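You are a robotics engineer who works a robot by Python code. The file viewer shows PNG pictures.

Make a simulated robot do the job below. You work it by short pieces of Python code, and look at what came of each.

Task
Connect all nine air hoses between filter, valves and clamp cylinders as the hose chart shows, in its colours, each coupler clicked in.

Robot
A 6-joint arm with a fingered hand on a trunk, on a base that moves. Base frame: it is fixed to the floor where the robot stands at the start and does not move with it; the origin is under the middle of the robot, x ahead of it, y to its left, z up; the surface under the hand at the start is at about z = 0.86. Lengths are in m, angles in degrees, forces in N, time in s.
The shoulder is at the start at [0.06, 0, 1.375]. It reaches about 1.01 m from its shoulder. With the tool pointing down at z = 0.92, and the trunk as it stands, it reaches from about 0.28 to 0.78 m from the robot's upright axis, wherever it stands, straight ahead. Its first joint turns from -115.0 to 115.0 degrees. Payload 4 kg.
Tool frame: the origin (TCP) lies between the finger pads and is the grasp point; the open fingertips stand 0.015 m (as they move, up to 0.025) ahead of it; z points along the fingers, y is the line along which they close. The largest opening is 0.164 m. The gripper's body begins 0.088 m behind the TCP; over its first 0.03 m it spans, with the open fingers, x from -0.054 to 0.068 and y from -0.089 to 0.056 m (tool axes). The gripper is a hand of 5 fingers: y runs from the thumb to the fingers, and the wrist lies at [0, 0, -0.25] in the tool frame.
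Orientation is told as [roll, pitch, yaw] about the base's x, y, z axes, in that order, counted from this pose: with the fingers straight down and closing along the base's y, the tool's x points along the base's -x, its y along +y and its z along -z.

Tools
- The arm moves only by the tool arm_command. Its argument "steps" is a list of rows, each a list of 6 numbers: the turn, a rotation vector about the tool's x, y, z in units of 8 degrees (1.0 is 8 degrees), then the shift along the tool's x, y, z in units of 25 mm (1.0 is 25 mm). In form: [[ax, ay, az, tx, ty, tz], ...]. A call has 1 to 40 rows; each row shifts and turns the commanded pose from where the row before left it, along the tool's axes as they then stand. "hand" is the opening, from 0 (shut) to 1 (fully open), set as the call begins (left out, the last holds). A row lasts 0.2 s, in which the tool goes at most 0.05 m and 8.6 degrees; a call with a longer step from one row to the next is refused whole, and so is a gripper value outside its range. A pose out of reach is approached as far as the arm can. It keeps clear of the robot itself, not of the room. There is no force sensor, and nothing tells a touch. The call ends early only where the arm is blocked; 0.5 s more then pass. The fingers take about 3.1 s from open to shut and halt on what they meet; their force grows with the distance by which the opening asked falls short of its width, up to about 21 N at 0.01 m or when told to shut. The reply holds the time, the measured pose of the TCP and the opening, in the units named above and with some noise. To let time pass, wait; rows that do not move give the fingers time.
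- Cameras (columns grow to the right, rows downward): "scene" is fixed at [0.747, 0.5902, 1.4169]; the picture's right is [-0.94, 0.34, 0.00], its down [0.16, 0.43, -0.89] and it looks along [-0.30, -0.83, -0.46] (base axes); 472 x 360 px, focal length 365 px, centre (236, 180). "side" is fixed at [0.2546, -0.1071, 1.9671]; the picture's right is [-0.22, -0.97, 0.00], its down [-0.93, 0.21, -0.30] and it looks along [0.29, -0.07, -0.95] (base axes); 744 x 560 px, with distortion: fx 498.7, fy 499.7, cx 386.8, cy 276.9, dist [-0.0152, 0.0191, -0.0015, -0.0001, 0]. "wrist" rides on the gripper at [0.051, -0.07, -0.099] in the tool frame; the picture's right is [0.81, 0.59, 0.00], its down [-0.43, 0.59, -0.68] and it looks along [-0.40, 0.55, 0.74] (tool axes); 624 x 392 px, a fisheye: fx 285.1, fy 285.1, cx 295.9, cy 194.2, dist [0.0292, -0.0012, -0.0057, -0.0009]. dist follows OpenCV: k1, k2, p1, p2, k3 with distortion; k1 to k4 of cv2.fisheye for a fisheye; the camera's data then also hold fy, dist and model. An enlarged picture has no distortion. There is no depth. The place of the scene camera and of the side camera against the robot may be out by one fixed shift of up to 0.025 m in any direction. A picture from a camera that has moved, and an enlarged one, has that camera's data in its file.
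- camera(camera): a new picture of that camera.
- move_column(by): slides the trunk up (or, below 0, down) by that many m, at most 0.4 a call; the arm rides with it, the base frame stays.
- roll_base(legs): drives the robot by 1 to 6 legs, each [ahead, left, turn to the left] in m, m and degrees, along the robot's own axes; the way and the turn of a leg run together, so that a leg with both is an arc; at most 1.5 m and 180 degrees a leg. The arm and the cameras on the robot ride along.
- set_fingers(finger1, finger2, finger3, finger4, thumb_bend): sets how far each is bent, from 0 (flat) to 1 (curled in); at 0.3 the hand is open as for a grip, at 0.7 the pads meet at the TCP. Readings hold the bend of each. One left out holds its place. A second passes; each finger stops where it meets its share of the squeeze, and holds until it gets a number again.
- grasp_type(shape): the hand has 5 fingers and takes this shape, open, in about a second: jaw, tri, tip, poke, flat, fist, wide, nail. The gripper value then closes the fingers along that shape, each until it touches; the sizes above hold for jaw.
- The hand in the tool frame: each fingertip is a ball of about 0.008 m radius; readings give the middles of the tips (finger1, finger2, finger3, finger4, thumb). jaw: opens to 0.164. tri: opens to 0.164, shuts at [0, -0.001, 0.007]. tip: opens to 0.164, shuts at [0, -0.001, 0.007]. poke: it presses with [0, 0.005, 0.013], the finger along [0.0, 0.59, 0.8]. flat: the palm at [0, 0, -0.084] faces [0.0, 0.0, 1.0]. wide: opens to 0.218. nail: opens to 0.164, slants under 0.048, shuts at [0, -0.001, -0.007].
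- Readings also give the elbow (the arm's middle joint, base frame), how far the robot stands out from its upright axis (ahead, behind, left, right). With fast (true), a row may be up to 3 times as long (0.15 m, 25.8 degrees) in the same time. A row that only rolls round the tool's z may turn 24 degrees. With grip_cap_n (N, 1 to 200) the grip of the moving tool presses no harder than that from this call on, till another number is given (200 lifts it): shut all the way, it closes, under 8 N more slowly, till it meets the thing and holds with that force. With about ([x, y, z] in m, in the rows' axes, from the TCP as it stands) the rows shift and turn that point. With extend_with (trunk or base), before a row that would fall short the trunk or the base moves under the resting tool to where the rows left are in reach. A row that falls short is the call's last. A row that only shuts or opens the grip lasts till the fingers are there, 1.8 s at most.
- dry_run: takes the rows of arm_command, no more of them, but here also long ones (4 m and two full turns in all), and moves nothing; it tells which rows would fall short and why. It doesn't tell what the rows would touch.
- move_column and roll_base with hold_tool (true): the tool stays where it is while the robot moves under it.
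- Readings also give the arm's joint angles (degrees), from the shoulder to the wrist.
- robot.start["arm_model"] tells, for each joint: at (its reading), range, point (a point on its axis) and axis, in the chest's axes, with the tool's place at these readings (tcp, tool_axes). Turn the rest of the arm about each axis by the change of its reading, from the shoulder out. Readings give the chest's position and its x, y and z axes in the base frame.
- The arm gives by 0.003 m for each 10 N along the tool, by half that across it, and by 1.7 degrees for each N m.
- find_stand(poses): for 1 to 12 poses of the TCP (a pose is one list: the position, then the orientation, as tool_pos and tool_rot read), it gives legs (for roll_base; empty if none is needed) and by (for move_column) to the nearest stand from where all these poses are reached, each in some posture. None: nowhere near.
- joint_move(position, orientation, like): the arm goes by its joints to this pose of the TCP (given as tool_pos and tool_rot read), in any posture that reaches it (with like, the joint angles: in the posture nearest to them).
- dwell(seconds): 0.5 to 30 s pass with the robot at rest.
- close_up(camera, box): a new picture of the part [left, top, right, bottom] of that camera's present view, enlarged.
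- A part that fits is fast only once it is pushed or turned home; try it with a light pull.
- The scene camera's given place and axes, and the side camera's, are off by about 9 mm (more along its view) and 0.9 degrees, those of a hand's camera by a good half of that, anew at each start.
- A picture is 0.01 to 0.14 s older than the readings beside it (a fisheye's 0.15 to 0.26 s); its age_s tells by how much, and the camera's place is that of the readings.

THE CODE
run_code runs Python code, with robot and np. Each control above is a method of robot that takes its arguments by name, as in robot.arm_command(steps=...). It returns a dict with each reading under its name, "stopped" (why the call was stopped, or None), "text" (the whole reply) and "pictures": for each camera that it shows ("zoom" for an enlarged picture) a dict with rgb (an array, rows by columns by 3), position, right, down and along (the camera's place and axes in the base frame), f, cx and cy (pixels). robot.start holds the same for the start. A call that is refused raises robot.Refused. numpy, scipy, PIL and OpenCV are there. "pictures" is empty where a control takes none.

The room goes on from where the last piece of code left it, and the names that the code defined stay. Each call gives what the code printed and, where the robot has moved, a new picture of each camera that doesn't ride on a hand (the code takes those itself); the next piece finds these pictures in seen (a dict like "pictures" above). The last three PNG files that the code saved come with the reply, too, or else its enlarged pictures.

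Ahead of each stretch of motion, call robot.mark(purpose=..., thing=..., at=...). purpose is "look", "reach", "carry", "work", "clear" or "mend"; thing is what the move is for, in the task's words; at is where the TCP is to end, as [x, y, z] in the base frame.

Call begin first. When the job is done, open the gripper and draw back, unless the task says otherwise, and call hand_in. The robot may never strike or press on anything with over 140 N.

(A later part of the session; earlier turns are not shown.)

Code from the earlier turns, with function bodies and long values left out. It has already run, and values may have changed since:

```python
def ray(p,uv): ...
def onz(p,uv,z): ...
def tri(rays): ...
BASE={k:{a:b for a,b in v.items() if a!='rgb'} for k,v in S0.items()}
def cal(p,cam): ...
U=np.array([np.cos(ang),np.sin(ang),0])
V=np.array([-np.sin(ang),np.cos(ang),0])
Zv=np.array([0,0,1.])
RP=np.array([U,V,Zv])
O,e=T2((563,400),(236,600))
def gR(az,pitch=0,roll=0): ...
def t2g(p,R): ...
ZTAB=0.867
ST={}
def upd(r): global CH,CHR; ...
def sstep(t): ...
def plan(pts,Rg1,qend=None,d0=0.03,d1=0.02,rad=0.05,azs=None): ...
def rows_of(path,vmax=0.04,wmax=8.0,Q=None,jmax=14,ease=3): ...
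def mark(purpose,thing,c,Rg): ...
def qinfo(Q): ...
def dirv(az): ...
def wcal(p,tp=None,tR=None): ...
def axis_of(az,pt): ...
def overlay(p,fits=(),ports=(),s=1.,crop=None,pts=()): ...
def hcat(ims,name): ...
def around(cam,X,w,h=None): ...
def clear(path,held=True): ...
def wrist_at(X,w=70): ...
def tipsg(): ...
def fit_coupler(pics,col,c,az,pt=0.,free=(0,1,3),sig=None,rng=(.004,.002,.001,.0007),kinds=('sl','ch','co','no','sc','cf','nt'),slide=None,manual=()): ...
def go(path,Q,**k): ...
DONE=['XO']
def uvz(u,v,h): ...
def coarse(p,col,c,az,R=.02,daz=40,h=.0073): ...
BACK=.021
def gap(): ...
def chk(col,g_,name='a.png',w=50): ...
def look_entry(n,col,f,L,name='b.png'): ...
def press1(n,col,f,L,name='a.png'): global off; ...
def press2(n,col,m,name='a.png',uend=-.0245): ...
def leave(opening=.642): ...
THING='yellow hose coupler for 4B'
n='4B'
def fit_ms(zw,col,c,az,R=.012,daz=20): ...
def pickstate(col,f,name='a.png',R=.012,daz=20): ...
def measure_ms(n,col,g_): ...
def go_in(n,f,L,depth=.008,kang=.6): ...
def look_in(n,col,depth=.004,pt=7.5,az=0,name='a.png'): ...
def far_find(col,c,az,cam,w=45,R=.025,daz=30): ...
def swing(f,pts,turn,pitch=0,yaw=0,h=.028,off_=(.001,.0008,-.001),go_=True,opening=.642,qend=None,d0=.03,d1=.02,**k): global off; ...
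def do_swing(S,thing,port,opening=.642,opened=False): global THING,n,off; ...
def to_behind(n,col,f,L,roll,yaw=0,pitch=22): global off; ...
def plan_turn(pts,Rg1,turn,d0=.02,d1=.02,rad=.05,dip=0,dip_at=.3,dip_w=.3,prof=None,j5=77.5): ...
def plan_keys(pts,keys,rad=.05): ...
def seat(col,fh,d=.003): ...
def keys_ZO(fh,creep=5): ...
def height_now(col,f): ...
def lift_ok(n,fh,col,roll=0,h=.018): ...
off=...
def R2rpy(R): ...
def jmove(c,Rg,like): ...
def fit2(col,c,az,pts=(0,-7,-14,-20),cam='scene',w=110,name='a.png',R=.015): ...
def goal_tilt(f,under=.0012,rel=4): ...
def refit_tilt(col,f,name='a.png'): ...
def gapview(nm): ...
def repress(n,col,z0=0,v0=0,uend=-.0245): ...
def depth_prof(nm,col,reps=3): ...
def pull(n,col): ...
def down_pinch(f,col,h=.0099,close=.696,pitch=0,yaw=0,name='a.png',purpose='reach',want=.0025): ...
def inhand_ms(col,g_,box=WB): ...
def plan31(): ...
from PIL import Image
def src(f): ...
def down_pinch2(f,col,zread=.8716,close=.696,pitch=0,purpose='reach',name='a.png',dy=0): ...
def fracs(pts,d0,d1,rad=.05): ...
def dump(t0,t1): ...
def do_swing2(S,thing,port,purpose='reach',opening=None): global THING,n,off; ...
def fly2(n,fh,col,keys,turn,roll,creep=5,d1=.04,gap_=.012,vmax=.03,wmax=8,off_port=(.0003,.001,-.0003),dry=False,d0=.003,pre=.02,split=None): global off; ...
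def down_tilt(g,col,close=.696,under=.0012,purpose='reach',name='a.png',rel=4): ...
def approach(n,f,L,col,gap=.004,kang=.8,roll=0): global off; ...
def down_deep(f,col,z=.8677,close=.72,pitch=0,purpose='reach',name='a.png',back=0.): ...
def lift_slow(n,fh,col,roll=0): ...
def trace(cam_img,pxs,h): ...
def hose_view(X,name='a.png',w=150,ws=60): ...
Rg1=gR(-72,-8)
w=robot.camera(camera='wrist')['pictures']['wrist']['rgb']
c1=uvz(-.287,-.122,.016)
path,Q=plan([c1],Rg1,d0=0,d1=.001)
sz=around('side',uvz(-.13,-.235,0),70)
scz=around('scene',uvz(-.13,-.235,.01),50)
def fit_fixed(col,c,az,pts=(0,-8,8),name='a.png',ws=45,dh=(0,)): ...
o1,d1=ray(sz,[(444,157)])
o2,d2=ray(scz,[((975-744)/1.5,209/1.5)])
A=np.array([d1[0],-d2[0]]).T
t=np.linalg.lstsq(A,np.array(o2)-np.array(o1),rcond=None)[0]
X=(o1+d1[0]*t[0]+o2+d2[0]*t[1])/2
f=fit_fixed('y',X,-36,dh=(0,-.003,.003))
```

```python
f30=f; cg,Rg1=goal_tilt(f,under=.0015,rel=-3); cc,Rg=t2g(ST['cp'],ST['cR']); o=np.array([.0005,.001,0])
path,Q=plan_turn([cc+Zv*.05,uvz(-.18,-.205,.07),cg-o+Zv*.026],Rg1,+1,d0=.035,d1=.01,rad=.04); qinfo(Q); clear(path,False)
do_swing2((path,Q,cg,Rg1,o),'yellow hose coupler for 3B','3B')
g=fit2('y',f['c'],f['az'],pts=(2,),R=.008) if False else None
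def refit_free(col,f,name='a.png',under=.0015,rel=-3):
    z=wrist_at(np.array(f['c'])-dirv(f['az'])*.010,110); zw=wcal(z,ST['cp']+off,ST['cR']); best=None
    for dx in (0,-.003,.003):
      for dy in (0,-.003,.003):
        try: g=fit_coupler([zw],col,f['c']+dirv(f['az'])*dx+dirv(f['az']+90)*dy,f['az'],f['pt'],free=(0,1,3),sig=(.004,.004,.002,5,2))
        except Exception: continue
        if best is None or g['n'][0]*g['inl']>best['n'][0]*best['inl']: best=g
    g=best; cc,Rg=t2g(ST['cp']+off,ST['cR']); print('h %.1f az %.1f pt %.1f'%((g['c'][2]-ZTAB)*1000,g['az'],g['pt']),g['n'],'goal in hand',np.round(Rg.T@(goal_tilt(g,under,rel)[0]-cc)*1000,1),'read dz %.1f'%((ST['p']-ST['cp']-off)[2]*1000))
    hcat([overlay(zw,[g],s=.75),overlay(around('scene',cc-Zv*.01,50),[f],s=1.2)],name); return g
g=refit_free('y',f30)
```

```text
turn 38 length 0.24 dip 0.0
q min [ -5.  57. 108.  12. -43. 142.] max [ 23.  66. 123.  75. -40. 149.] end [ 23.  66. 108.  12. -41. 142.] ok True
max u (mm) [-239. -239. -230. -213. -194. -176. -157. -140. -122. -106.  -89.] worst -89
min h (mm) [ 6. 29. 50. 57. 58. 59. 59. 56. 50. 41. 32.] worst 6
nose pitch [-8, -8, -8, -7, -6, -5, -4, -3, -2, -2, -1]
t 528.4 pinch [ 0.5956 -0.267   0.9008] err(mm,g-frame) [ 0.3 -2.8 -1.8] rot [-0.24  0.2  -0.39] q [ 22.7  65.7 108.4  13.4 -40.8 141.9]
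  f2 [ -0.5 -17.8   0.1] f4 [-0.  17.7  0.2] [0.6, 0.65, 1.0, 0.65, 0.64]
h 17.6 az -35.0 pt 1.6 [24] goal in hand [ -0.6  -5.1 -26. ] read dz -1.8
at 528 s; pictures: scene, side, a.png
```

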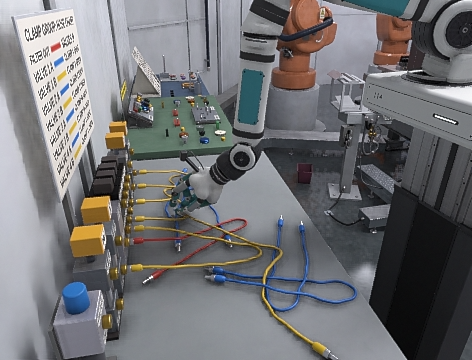

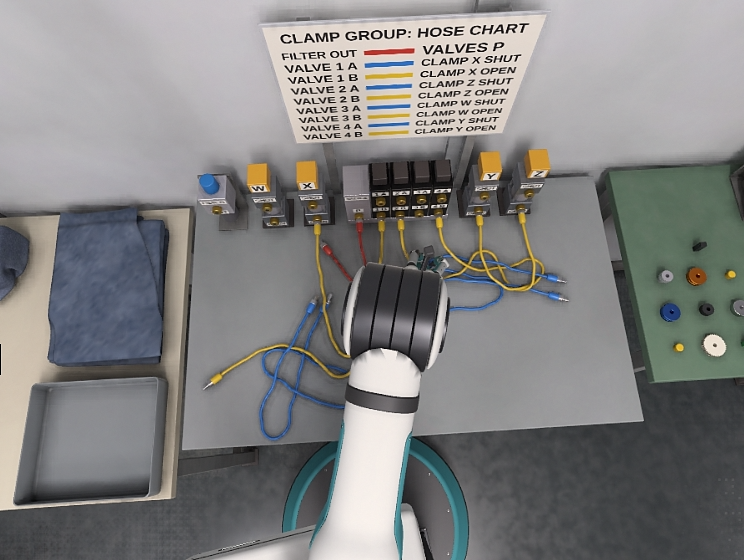

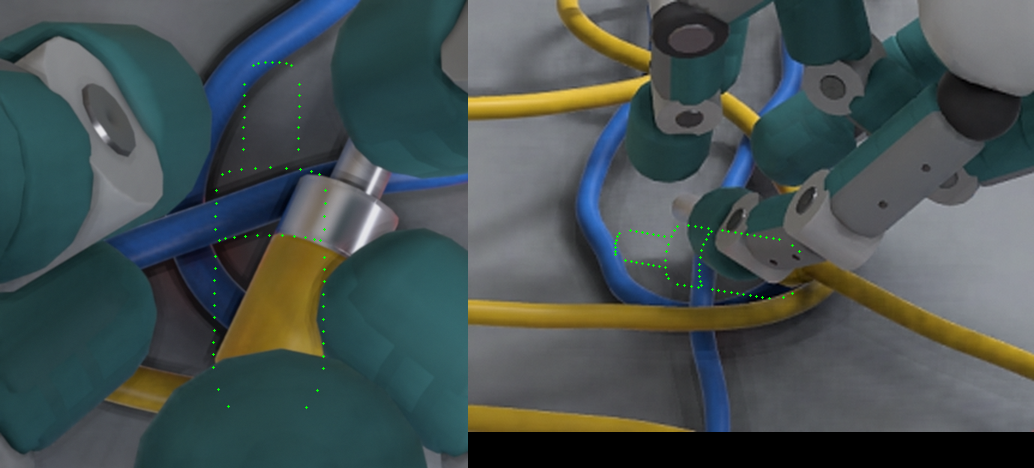

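```python
z=wrist_at(f30['c']-dirv(-34)*.008-V*.01,130); zw=wcal(z,ST['cp']+off,ST['cR']); best=None
for h_ in (.011,.014,.017):
  c0,az0,s=coarse(zw,'y',f30['c']-V*.018-U*.01,-60,.016,15,h_)
  for p_ in (0,-8,-15):
    try: g=fit_coupler([zw],'y',c0,az0,p_,free=(0,1,2,3,4),sig=(.004,.004,.002,5,5))
    except Exception: continue
    print(h_,p_,np.round(RP@(g['c']-O),4)[:2],'h %.1f az %.1f pt %.1f'%((g['c'][2]-ZTAB)*1000,g['az'],g['pt']),g['n'],round(g['inl'],2))
    if best is None or g['n'][0]*g['inl']>best['n'][0]*best['inl']: best=g
g=best; scz=around('scene',g['c'],40); hcat([overlay(zw,[g],s=1),overlay(scz,[g],s=1.5)],'a.png')
```

```text
0.011 0 [-0.1181 -0.264 ] h 17.7 az -59.7 pt -0.2 [31] 0.97
0.011 -8 [-0.117  -0.2656] h 14.9 az -60.0 pt -5.2 [18] 0.96
0.011 -15 [-0.1124 -0.2711] h 11.1 az -60.1 pt -10.5 [11] 0.94
0.014 0 [-0.1121 -0.2598] h 12.3 az -43.5 pt 2.1 [18] 0.87
0.014 -8 [-0.1125 -0.2542] h 13.5 az -32.0 pt -21.5 [12] 0.88
0.014 -15 [-0.1358 -0.2413] h 117.0 az -36.2 pt -70.7 [24] 0.69
0.017 0 [-0.1182 -0.2639] h 18.2 az -59.7 pt -0.6 [31] 1.0
0.017 -8 [-0.1183 -0.2639] h 18.2 az -59.7 pt -0.7 [32] 1.0
0.017 -15 [-0.1128 -0.2705] h 15.2 az -59.7 pt -8.3 [14] 0.95
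at 528 s; pictures: a.png
```

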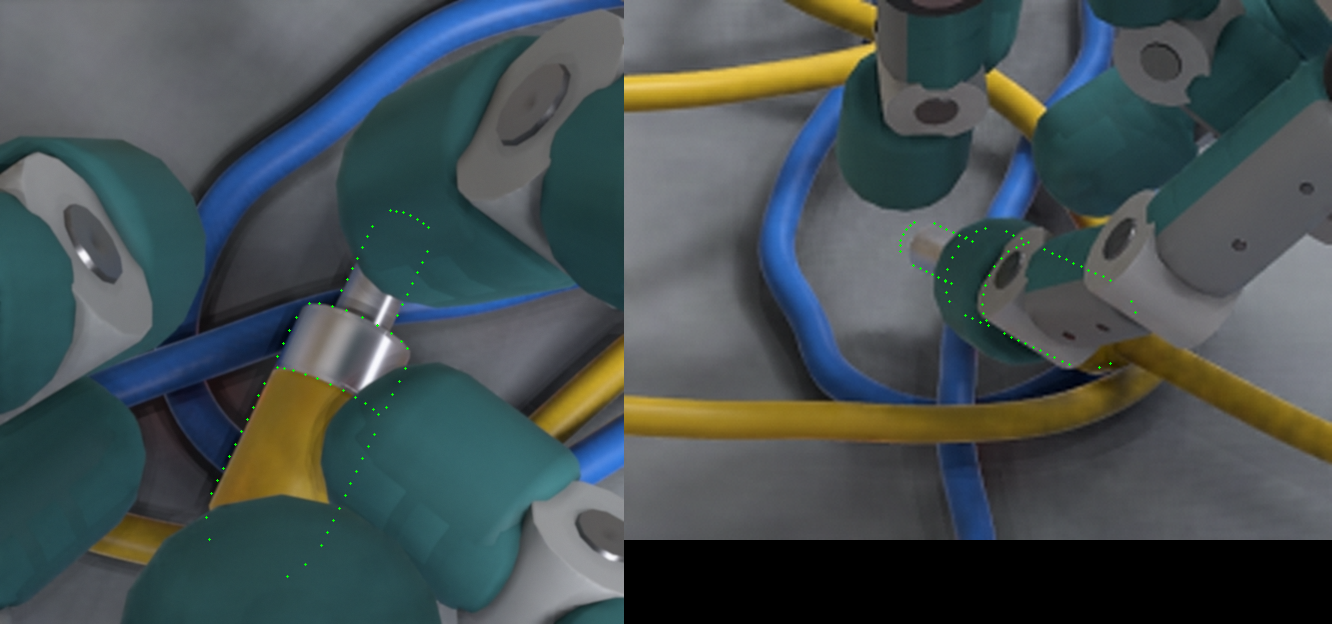

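```python
g['c']=uvz(-.1180,-.2643,.0168); g['pt']=-1.5
cg,Rg1=goal_tilt(g,under=.002,rel=-2); mark('reach',THING,cg,Rg1)
path,Q=plan([cg-off+Zv*.017,cg-off],Rg1,d0=0,d1=.014,rad=.004); go(path,Q,vmax=.008,wmax=7); tipsg()
g2=refit_tilt('y',g); cc,Rg=t2g(ST['cp']+off,ST['cR']); print('axis in hand',np.round(Rg.T@(g2['c']-axis_of(g2['az'],g2['pt'])*BACK-cc)*1000,1))
```

```text
t 530.3 pinch [ 0.5918 -0.2694  0.8764] err(mm,g-frame) [0.1 0.3 0. ] rot [0.03 0.   0.02] q [ 14.9  70.2  99.5  53.5 -37.7 132.4]
  f2 [ -0.1 -17.2   1. ] f4 [ 0.6 18.2  0.8] [0.6, 0.66, 1.0, 0.65, 0.64]
h 16.8 az -60.9 pt -0.9 [59] goal in hand [ 1.1 -1.6  0.6] read dz 0.0
axis in hand [ 1.  -1.6  1.8]
at 532 s; pictures: scene, side, a.png
```

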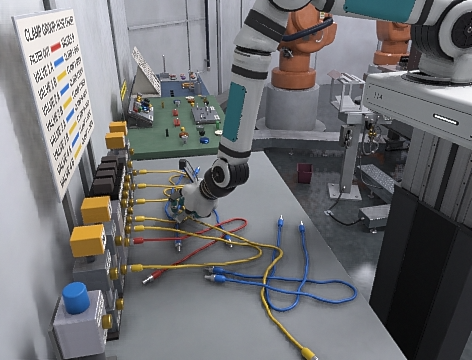

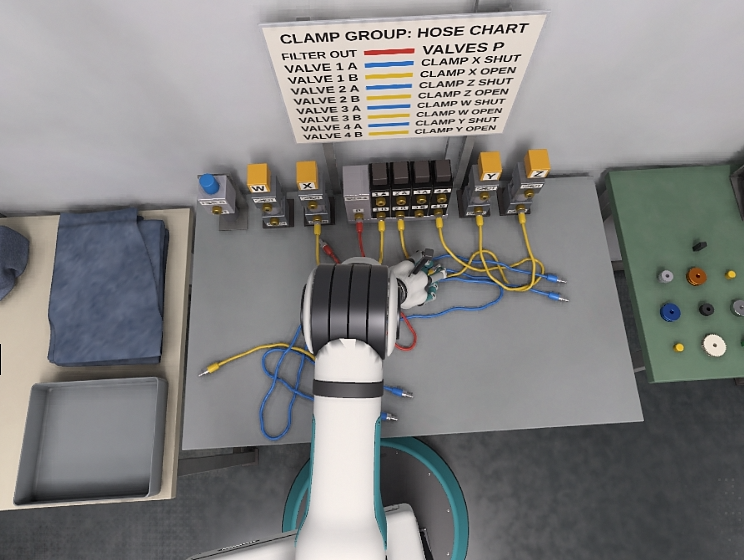

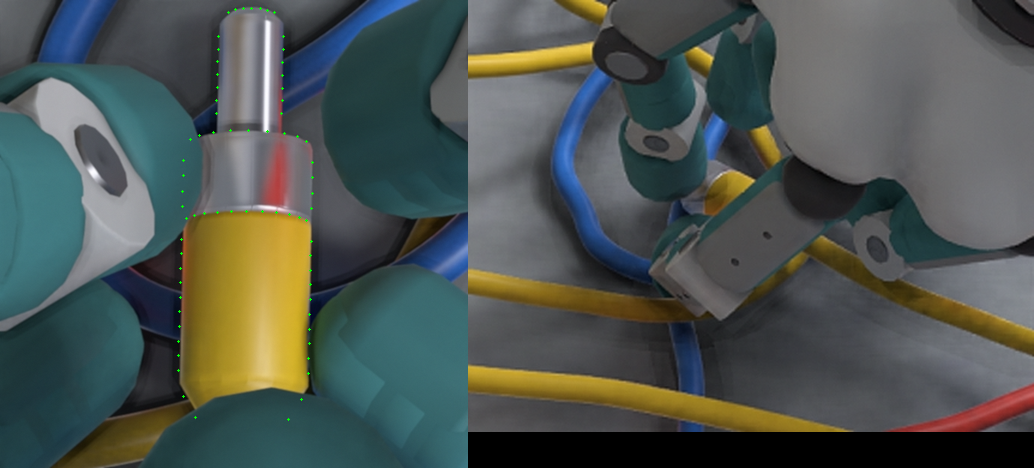

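```python
upd(robot.set_fingers(finger2=.72,finger4=.72)); fh=chk('y',dict(c=np.array([.023,-.001,.001]),az=-1,pt=2),'c.png'); print(gap())
fh0=dict(fh); fh,ok=lift_slow(n,fh,'y',-3); print(ok,gap())
if gap()>25:
    fh['c'][2]=fh0['c'][2]-.001
    f,L=fly2(n,fh,'y',[(-.118,-.262,.058,-48),(-.088,-.256,.06,-24)],+1,-3,creep=2,vmax=.016,d1=.02,pre=.012)
```

```text
in hand: collar [24.5 -0.   0.7] yaw -1.9 pitch 1.3 [43] 0.94 | tips 22.1 behind collar, -0.6 above axis, gap 26.4
  f2 [  2.5 -12.2  -0.1] f4 [ 2.3 14.2 -0.7] [0.6, 0.66, 1.0, 0.66, 0.64]
26.381432864800956
t 534.6 pinch [ 0.5909 -0.2686  0.8963] err(mm,g-frame) [-1.  -0.1 -0.2] rot [-0.01  0.08  0.08] q [ 14.9  67.1 101.9  54.2 -37.3 131.4]
in hand: collar [25.1 -0.  -2.6] yaw -2.0 pitch 2.0 [41] 0.93 | tips 23.1 behind collar, 2.3 above axis, gap 26.4
  f2 [  1.9 -12.9  -0.7] f4 [ 1.9 13.5 -1.5] [0.6, 0.66, 1.0, 0.65, 0.64]
True 26.384465126282173
turn 52 length 0.10 dip 0.0
q min [ 15.  63.  95. -29. -37. 131.] max [ 30.  67. 105.  54. -28. 152.] end [ 29.  67.  95. -29. -28. 152.] ok True
t 537.1 pinch [ 0.6719 -0.2755  0.9091] err(mm,g-frame) [ 0.8 -0.3 -1.4] rot [0.14 0.11 0.03] q [ 29.   67.4  94.9 -28.5 -27.7 152.1]
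  f2 [  0.7 -12.2  -2.4] f4 [ 2.8 14.5 -0.6] [0.6, 0.66, 1.0, 0.65, 0.64]
gap 26.8
scene tie [-0.5 -0.   0.1] 16 0.11
cam shift [-1.4 -1.8 -0.5] slide 4.8 | tip u,v,z [-13.6  -7.2  -6.2] yaw -8.3 pitch -1.4 sd [0.04 0.06 0.07 0.27 0.35 0.79] [43, 32] 0.96 | in hand [25.3 -3.  -5.2] -10.2 2.1
at 537 s; pictures: scene, side, c.png, b.png, a.png
```

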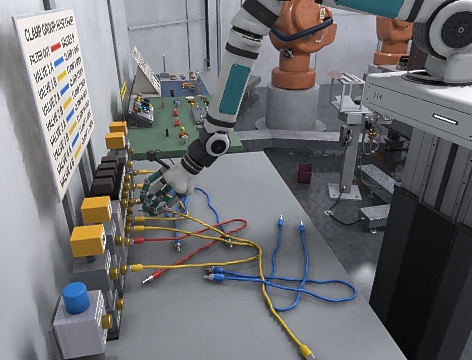

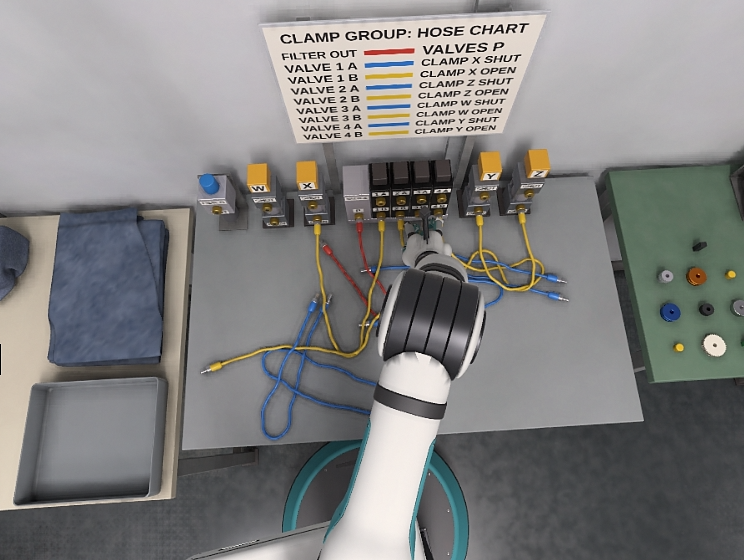

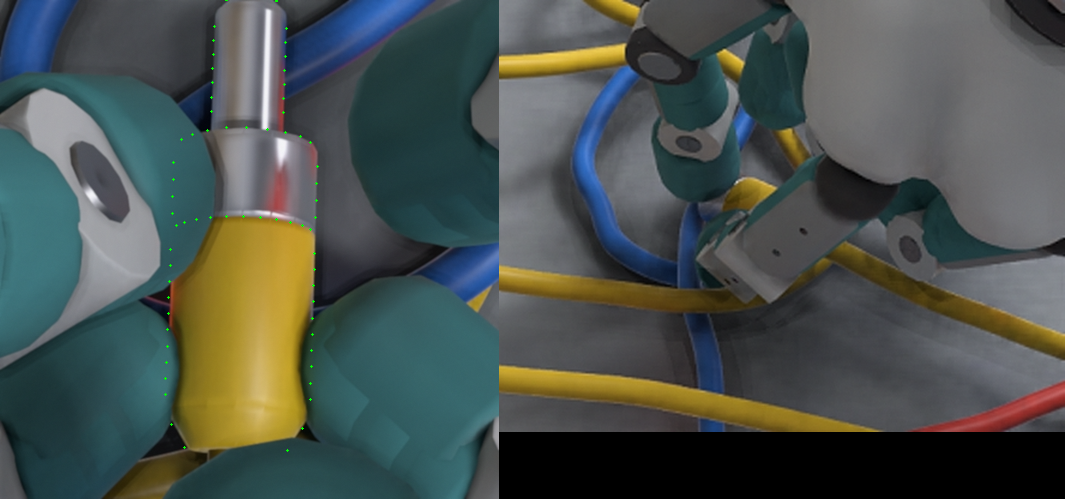

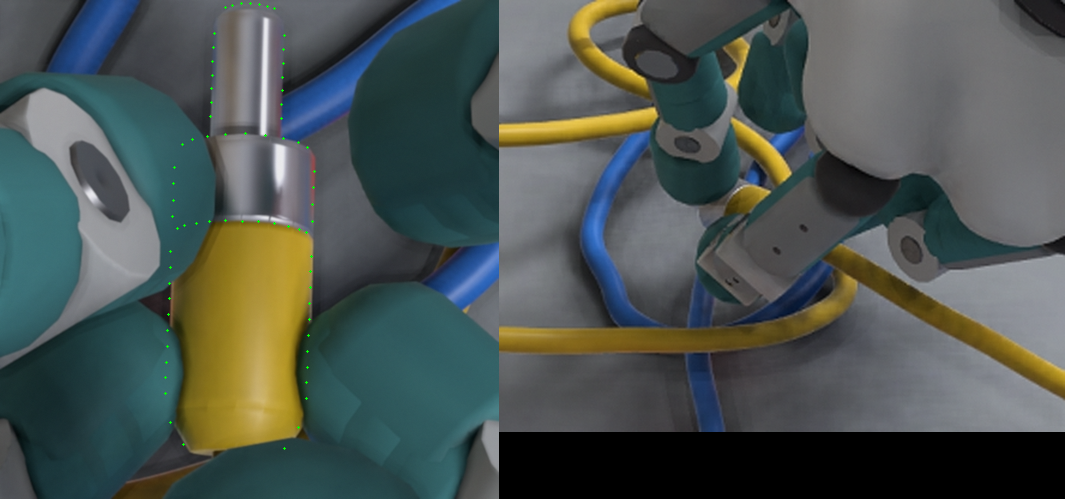

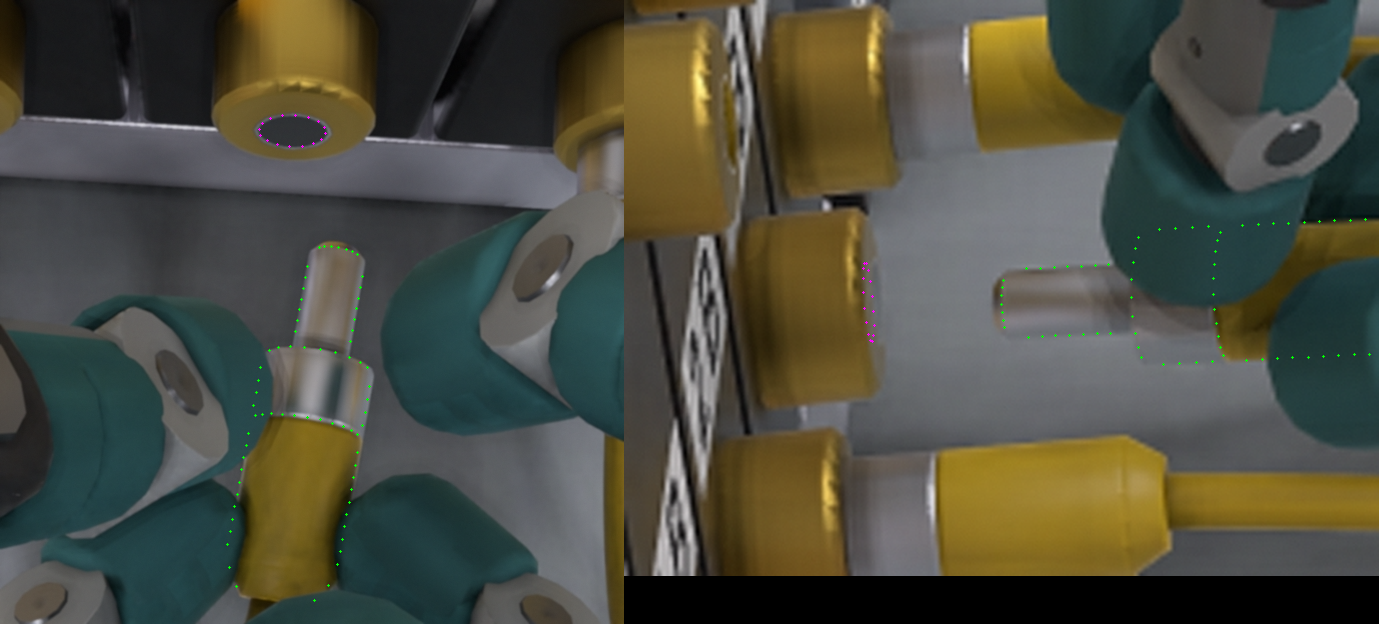

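```python
def enter2(n,f,L,col,kang=.85,roll=0,depth=.008):
    f,L=approach(n,f,L,col,kang=kang,roll=roll)
    good=f['n'][0]>25 and np.abs(f['tip'][1:]).max()<.003 and -.007<f['tip'][0]<-.0012; print(good,'gap %.1f'%gap())
    if good: go_in(n,f,L,depth=depth,kang=.5); g=look_entry(n,col,f,L)
    return f,L,good
f,L,good=enter2(n,f,L,'y',roll=-2)
```

```text
t 538.3 pinch [ 0.6805 -0.2743  0.9148] err(mm,g-frame) [-0.1 -0.2 -1.1] rot [ 0.4   0.22 -0.15] q [ 30.2  67.6  93.2 -38.5 -28.4 154.3]
  f2 [  0.7 -12.2  -2.4] f4 [ 2.8 14.5 -0.6] [0.6, 0.66, 1.0, 0.65, 0.64]
scene tie [-0.6 -0.1  0.2] 19 0.19
cam shift [-1.  -0.3 -0.4] slide 3.4 | tip u,v,z [-5.  -1.8  0. ] yaw -3.5 pitch 2.6 sd [0.07 0.08 0.11 0.39 0.63 0.89] [44, 19] 0.96 | in hand [25.3 -3.9 -5.5] -12.7 4.6
True gap 26.8
t 540.2 pinch [ 0.694  -0.2742  0.9161] err(mm,g-frame) [ 0.4  1.5 -0.6] rot [0.09 0.08 0.12] q [ 30.   68.2  89.9 -45.4 -25.7 159.9]
  f2 [ 0.3 -7.9 -0.1] f4 [ 3.1 10.6  0.6] [0.6, 0.69, 1.0, 0.68, 0.64]
entry: collar u -11.4 [14]
at 540 s; pictures: scene, side, a.png, b.png
```

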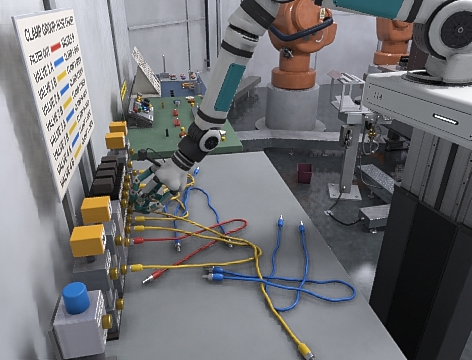

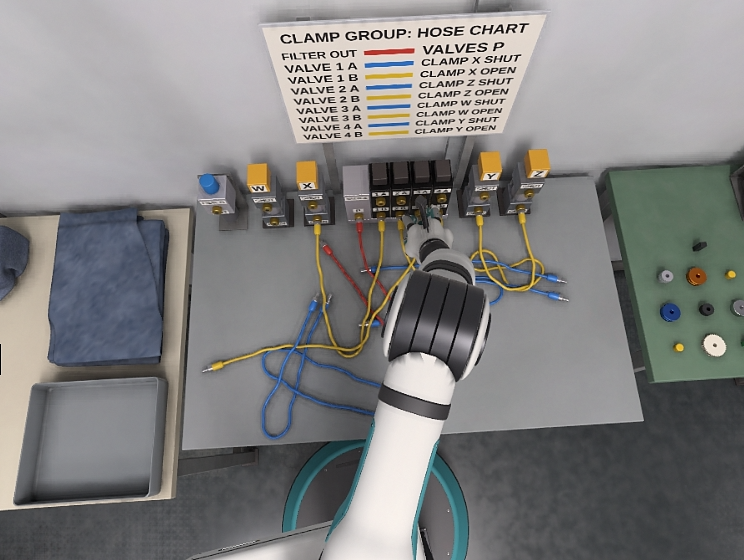

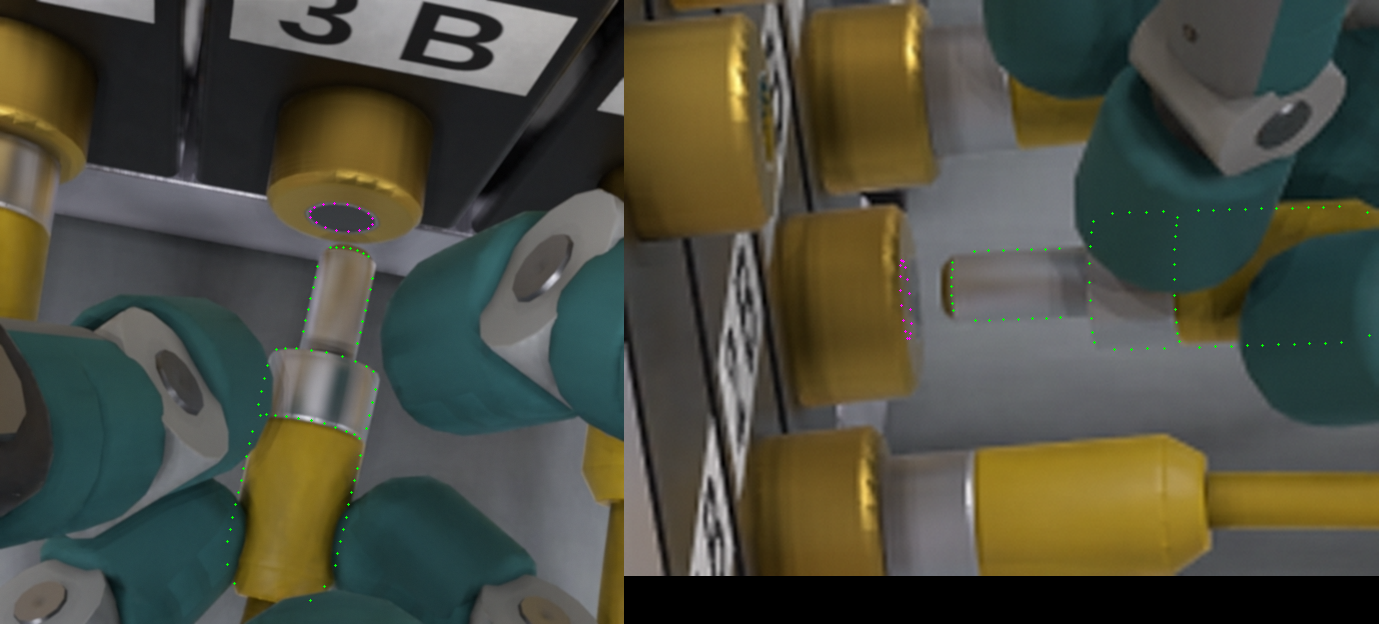

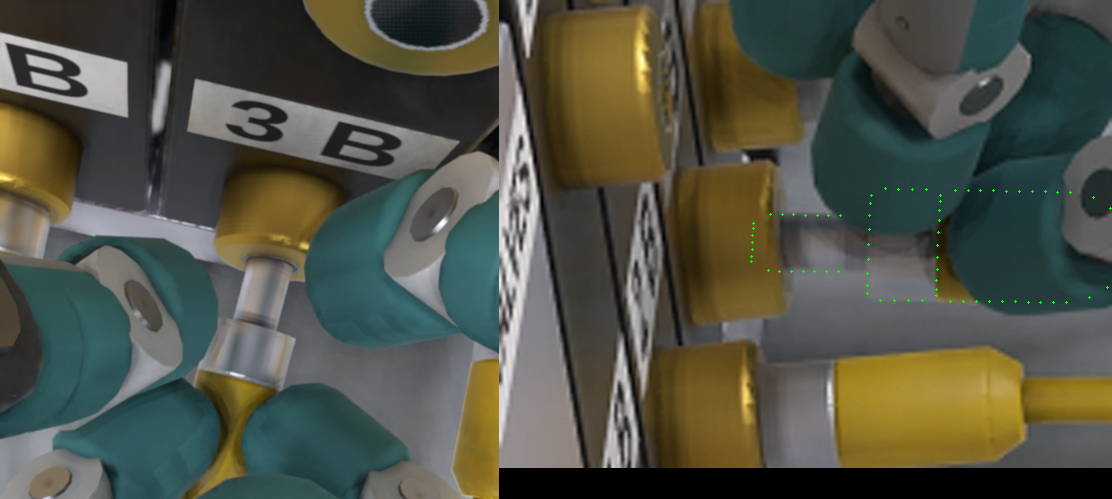

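```python
f,L=to_behind(n,'y',f,L,-2); print(f['good'])
```

```text
q min [ 30.  68.  90. -46. -64. 145.] max [ 32.  80.  94. -22. -26. 160.] end [ 32.  80.  93. -22. -64. 145.] ok True
t 543.7 pinch [ 0.6727 -0.2735  0.9026] err(mm,g-frame) [ 0.2 -1.2 -0.2] rot [ 0.09  0.11 -0.15] q [ 31.5  80.3  93.  -22.3 -63.9 144.7]
   tips mid (reading) [-52.1  -1.1  -6.7] f2 [-52.  -21.3  -7.3] f4 [-52.2  19.   -6.2]
cam shift [ 2.3 -0.   2.5] collar [-12.    1.5  -1.1] rear [-44.1   4.2  -4.3] yaw -4.7 pitch 5.6 [18, 33] 0.96 miss 0.5
True
at 544 s; pictures: scene, side, b.png
```

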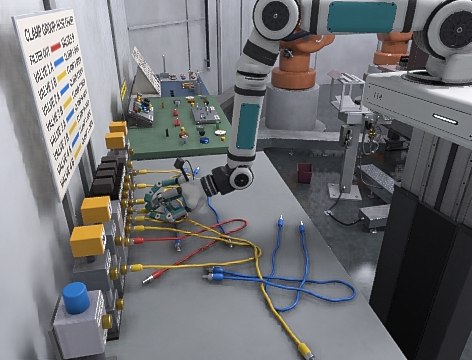

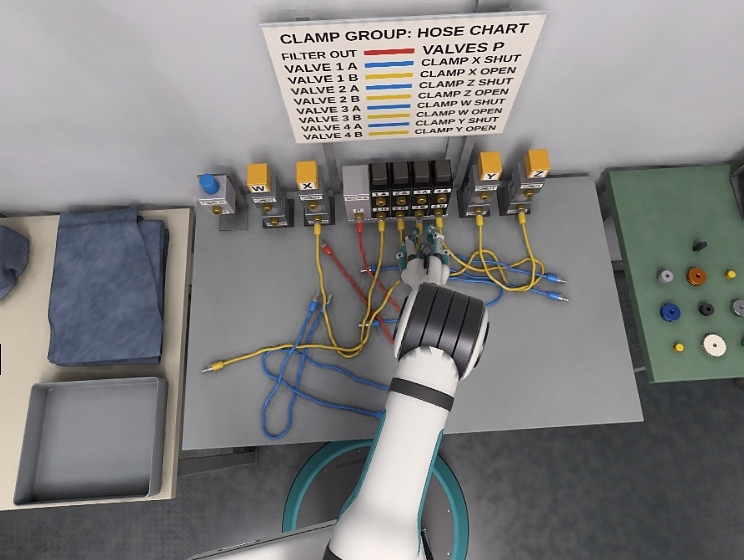

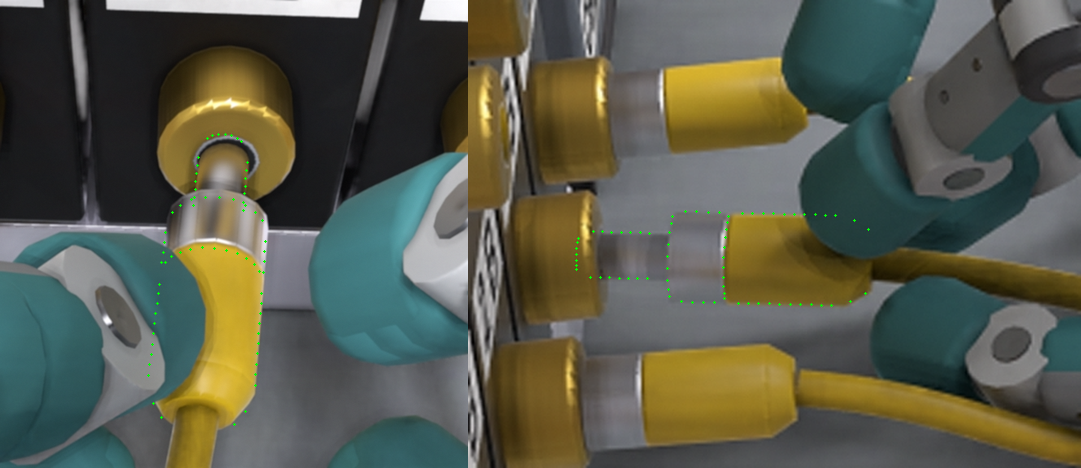

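```python
L['d']=RP.T@np.array([.001,0,.001]); m,u,g=press1(n,'y',f,L)
```

```text
correction [-0.5  4.8  1.1]
t 544.3 pinch [ 0.6731 -0.2683  0.9027] err(mm,g-frame) [-0.1 -0.8 -1.2] rot [ 0.09  0.11 -0.15] q [ 30.9  80.1  93.5 -21.5 -64.1 144.5]
   tips mid (reading) [-50.3   5.1  -4.3] f2 [-50.3  -4.9  -4.4] f4 [-50.4  15.1  -4.3]
t 547.8 pinch [ 0.6861 -0.2745  0.9066] err(mm,g-frame) [-9.2  0.5 -0.5] rot [ 0.1   0.61 -0.08] q [ 30.6  79.9  91.3 -21.8 -61.2 145.5]
  f2 [ 2.2 -9.2  2.3] f4 [3.8 9.7 1.8] [0.6, 0.69, 1.0, 0.69, 0.64]
   tips mid (reading) [-35.6   1.5   0.8] f2 [-36.4  -8.    1. ] f4 [-34.7  10.9   0.6]
   collar u -0.6 pitch -0.8 [24] give [-8.4  0.4 -3.9]
at 548 s; pictures: scene, side, a.png
```

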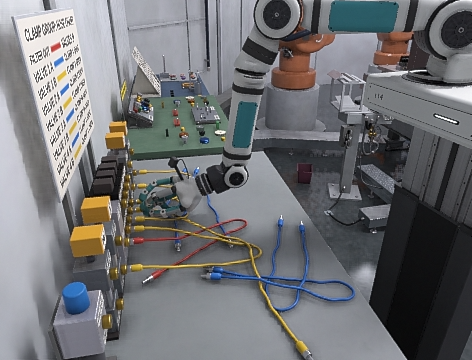

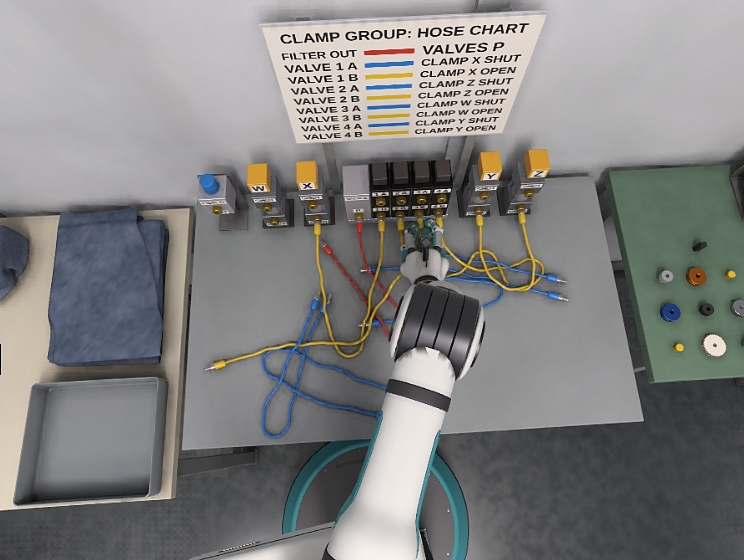

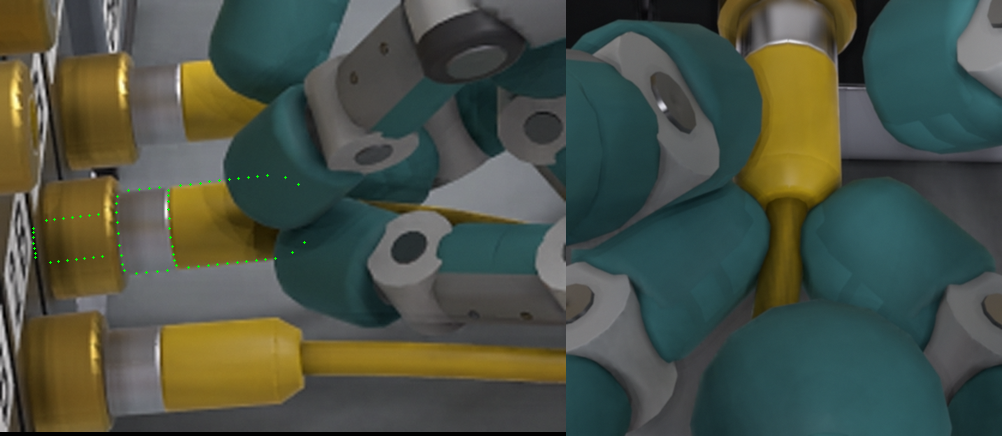

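```python
ok=press2(n,'y',m,uend=-.0255); print(ok); d=depth_prof(n,'y')
```

```text
t 548.7 pinch [ 0.688  -0.277   0.9072] err(mm,g-frame) [-11.2  -1.2   0.5] rot [ 0.19  0.64 -0.11] q [ 30.6  79.9  90.9 -21.9 -60.8 145.7]
  f2 [ 1.2 -8.1  1.2] f4 [ 1.4 10.1  0.3] [0.6, 0.69, 1.0, 0.68, 0.64]
   tips mid (reading) [-34.4  -0.   -0.5] f2 [-34.6  -9.1   0.2] f4 [-34.1   9.   -1.2]
   collar u -0.6 pitch -1.2 [25] give [-10.6  -1.3  -3.6]
t 550.4 pinch [ 0.6794 -0.2749  0.9077] err(mm,g-frame) [ 0.9 -0.7 -1.8] rot [ 0.12 -0.08  0.06] q [ 31.2  79.6  92.8 -22.2 -63.1 145. ]
   tips mid (reading) [-42.7   0.6   1.5] f2 [-43.3  -9.9   1.1] f4 [-42.1  11.    1.8]
   collar u -0.6 pitch -0.4 [29] give [ 1.5 -0.7 -1.3]
True
3B sleeve front -8.97 boss front -0.11 -> 8.86 [8.86 8.86 8.86]
at 551 s; pictures: scene, side, a.png
```

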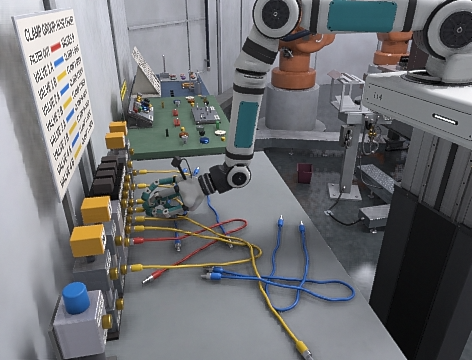

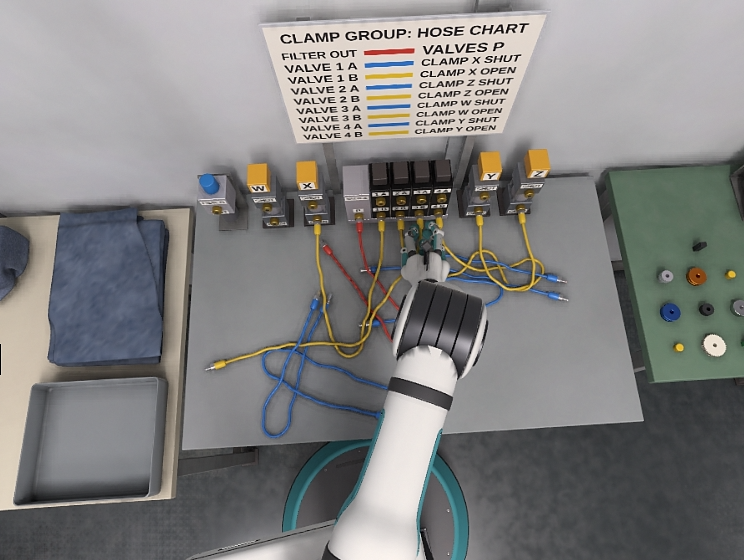

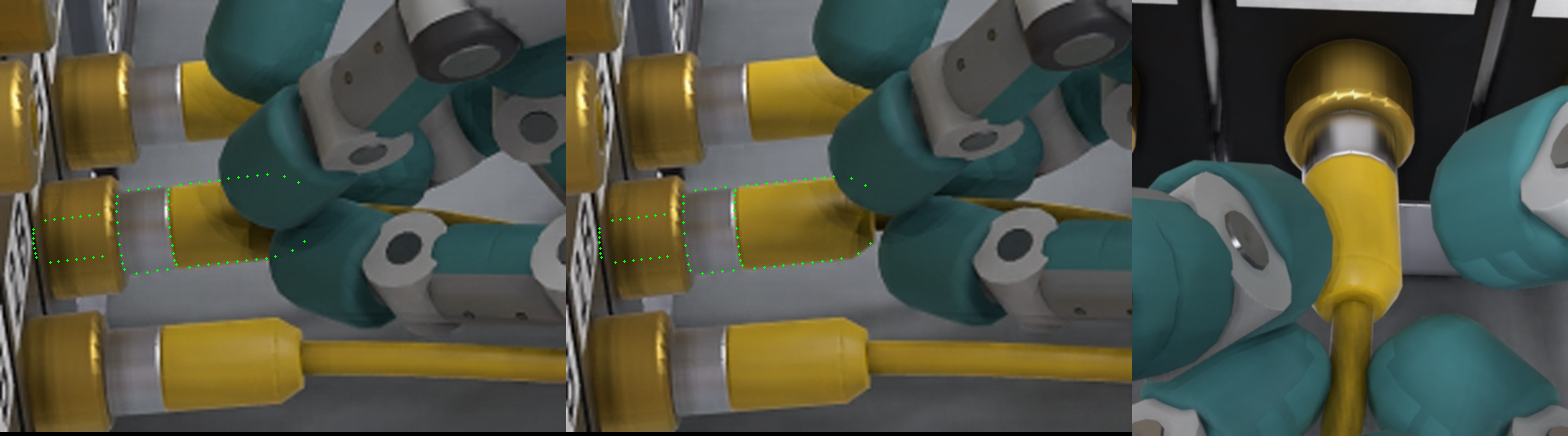

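```python
DONE.append('3B')
b=cal(dict(BASE['side']),'side'); c=onz(b,[(213,367)],ZTAB+.008)[0]
f31,im=far_find('y',c,95,'side'); f31=fit_fixed('y',f31['c'],f31['az'],pts=(0,-7),name='a.png')
f31['c'][2]=max(f31['c'][2],ZTAB+.0073)
S=swing(f31,[uvz(-.15,-.16,.115),uvz(-.28,.12,.09),uvz(-.315,.205,.055)],+1,off_=(0,.001,0),h=.024); print(len(rows_of(S[0],Q=S[1],vmax=.035)))
```

```text
y collar uv [-0.3182  0.2451] az 96.7 [65] 0.99
y collar uv [-0.3178  0.2457] h 5.2 az 96.6 pt -0.2 [67, 34]
turn 105 length 0.59 dip 0.0
q min [  -5.   61.   93. -102.  -66.  142.] max [ 36.  79. 117. -22. -49. 157.] end [  -5.   69.  101. -100.  -49.  157.] ok True
max u (mm) [ -25.  -50.  -90. -125. -149. -171. -193. -205. -219. -219. -210.] worst -25
min h (mm) [ 31.  76.  94. 101.  98.  94.  89.  84.  75.  56.  23.] worst 23
nose pitch [22, 21, 19, 17, 14, 11, 8, 6, 3, 1, 0]
19
at 551 s; pictures: a.png
```

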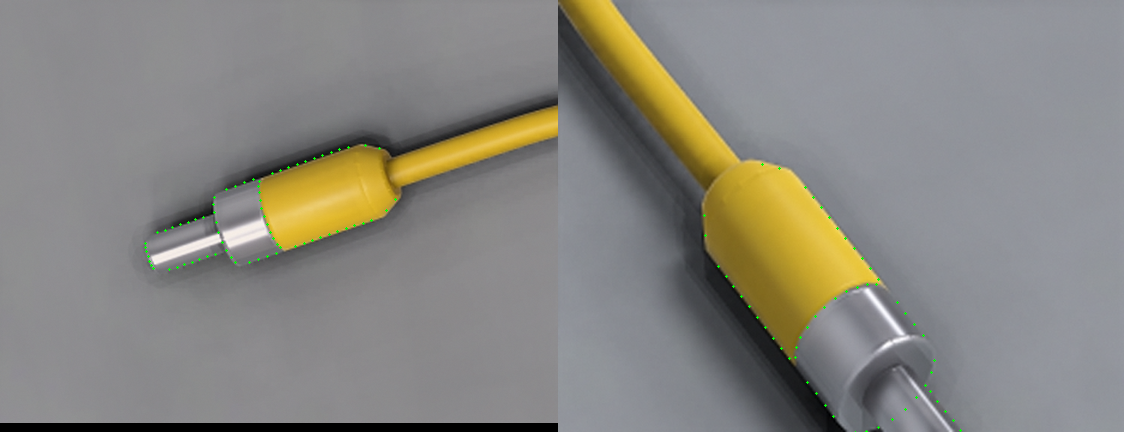

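```python
f31['c']=uvz(-.3181,.2453,.0073)
S=swing(f31,[uvz(-.15,-.16,.115),uvz(-.28,.12,.09),uvz(-.312,.205,.055)],+1,off_=(0,.001,0),h=.024)
leave(.652); do_swing2(S,'yellow hose coupler for W OPEN','WO')
f=pickstate('y',f31)
```

```text
turn 105 length 0.59 dip 0.0
q min [  -5.   61.   93. -102.  -66.  142.] max [ 36.  79. 117. -22. -49. 158.] end [  -5.   69.  101. -100.  -49.  157.] ok True
max u (mm) [ -25.  -50.  -90. -124. -148. -170. -193. -205. -218. -217. -210.] worst -25
min h (mm) [ 31.  76.  94. 101.  98.  94.  89.  84.  75.  56.  23.] worst 23
nose pitch [22, 21, 19, 17, 14, 11, 8, 6, 3, 1, 0]
t 556.6 pinch [0.4923 0.226  0.8927] err(mm,g-frame) [-1.3 -0.1 -1.3] rot [0.07 0.08 0.04] q [  -5.    69.4  100.4 -100.6  -49.1  157.6]
  f2 [ -0.1 -17.8  -1.4] f4 [-1.2 17.1 -0.2] [0.6, 0.65, 1.0, 0.65, 0.64]
y collar uv [-0.3178  0.246 ] az 96.9 [53] 0.95
pinch goal in hand frame [  0.6  -0.6 -25. ] daz 0.3 | hand higher than thought: camera -4.3 reading -1.3
at 557 s; pictures: scene, side, a.png
```

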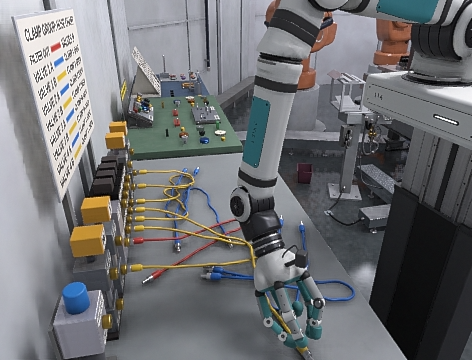

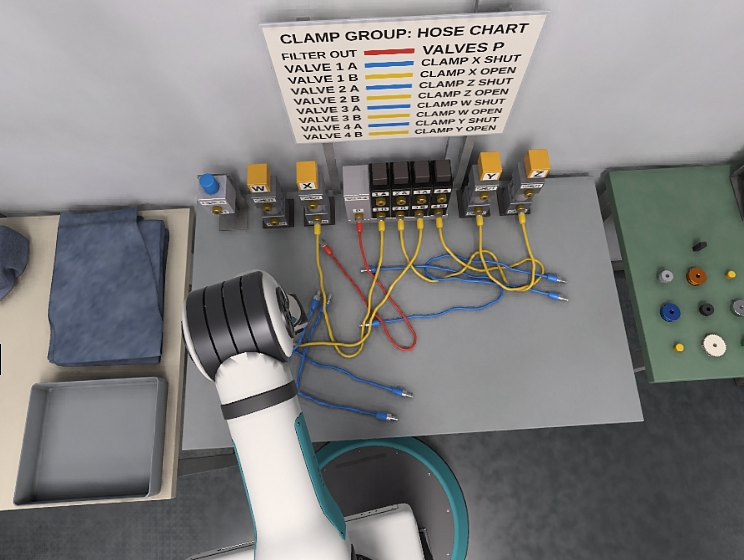

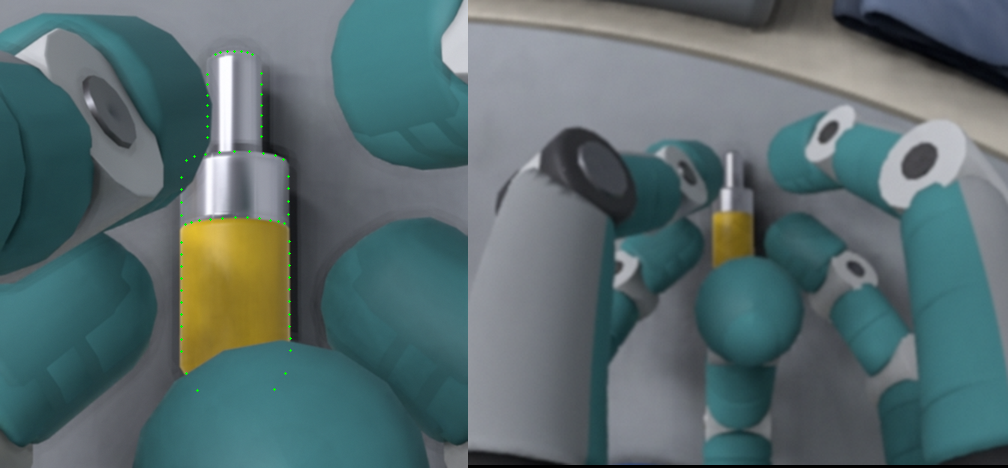

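```python
fh=down_deep(f,'y',back=-.002); print(gap()); fh0=dict(fh)
fh,ok=lift_slow(n,fh,'y'); print(ok,gap())
```

```text
t 558.1 pinch [0.4939 0.2291 0.8685] err(mm,g-frame) [-0.9 -1.5 -0.1] rot [ 0.07  0.08 -0.23] q [ -5.3  73.1  97.2 -99.8 -49.  156.8]
  pinch over axis -0.6 [-0.1 -1. ] [53] goal in hand [-2.   0.6] open tips z [-0.2 -0.2]
  tips pushed up by [1.2 0. ]
  f2 [ -0.7 -17.3  -0.2] f4 [-1.2 17.1 -0.2] [0.6, 0.65, 1.0, 0.65, 0.64]
in hand: collar [21.  -1.8 -0.5] yaw -1.9 pitch -1.0 [47] 0.98 | tips 19.4 behind collar, -0.1 above axis, gap 24.9
  f2 [  0.2 -14.1  -0.3] f4 [ 2.9 10.7 -0.2] [0.6, 0.66, 1.0, 0.67, 0.64]
24.908231571109177
t 562.1 pinch [0.4941 0.2297 0.8878] err(mm,g-frame) [-0.4 -1.8 -0.9] rot [ 0.07  0.08 -0.43] q [  -5.4   70.1   99.7 -100.3  -49.   157.6]
in hand: collar [20.7 -4.5 -4.9] yaw -4.8 pitch -0.6 [43] 0.92 | tips 20.0 behind collar, 2.1 above axis, gap 27.0
  f2 [ -0.7 -16.2  -2.4] f4 [ 2.3 10.7 -2.8] [0.6, 0.65, 1.0, 0.66, 0.64]
True 27.02924342263394
at 562 s; pictures: scene, side, a.png, b.png
```

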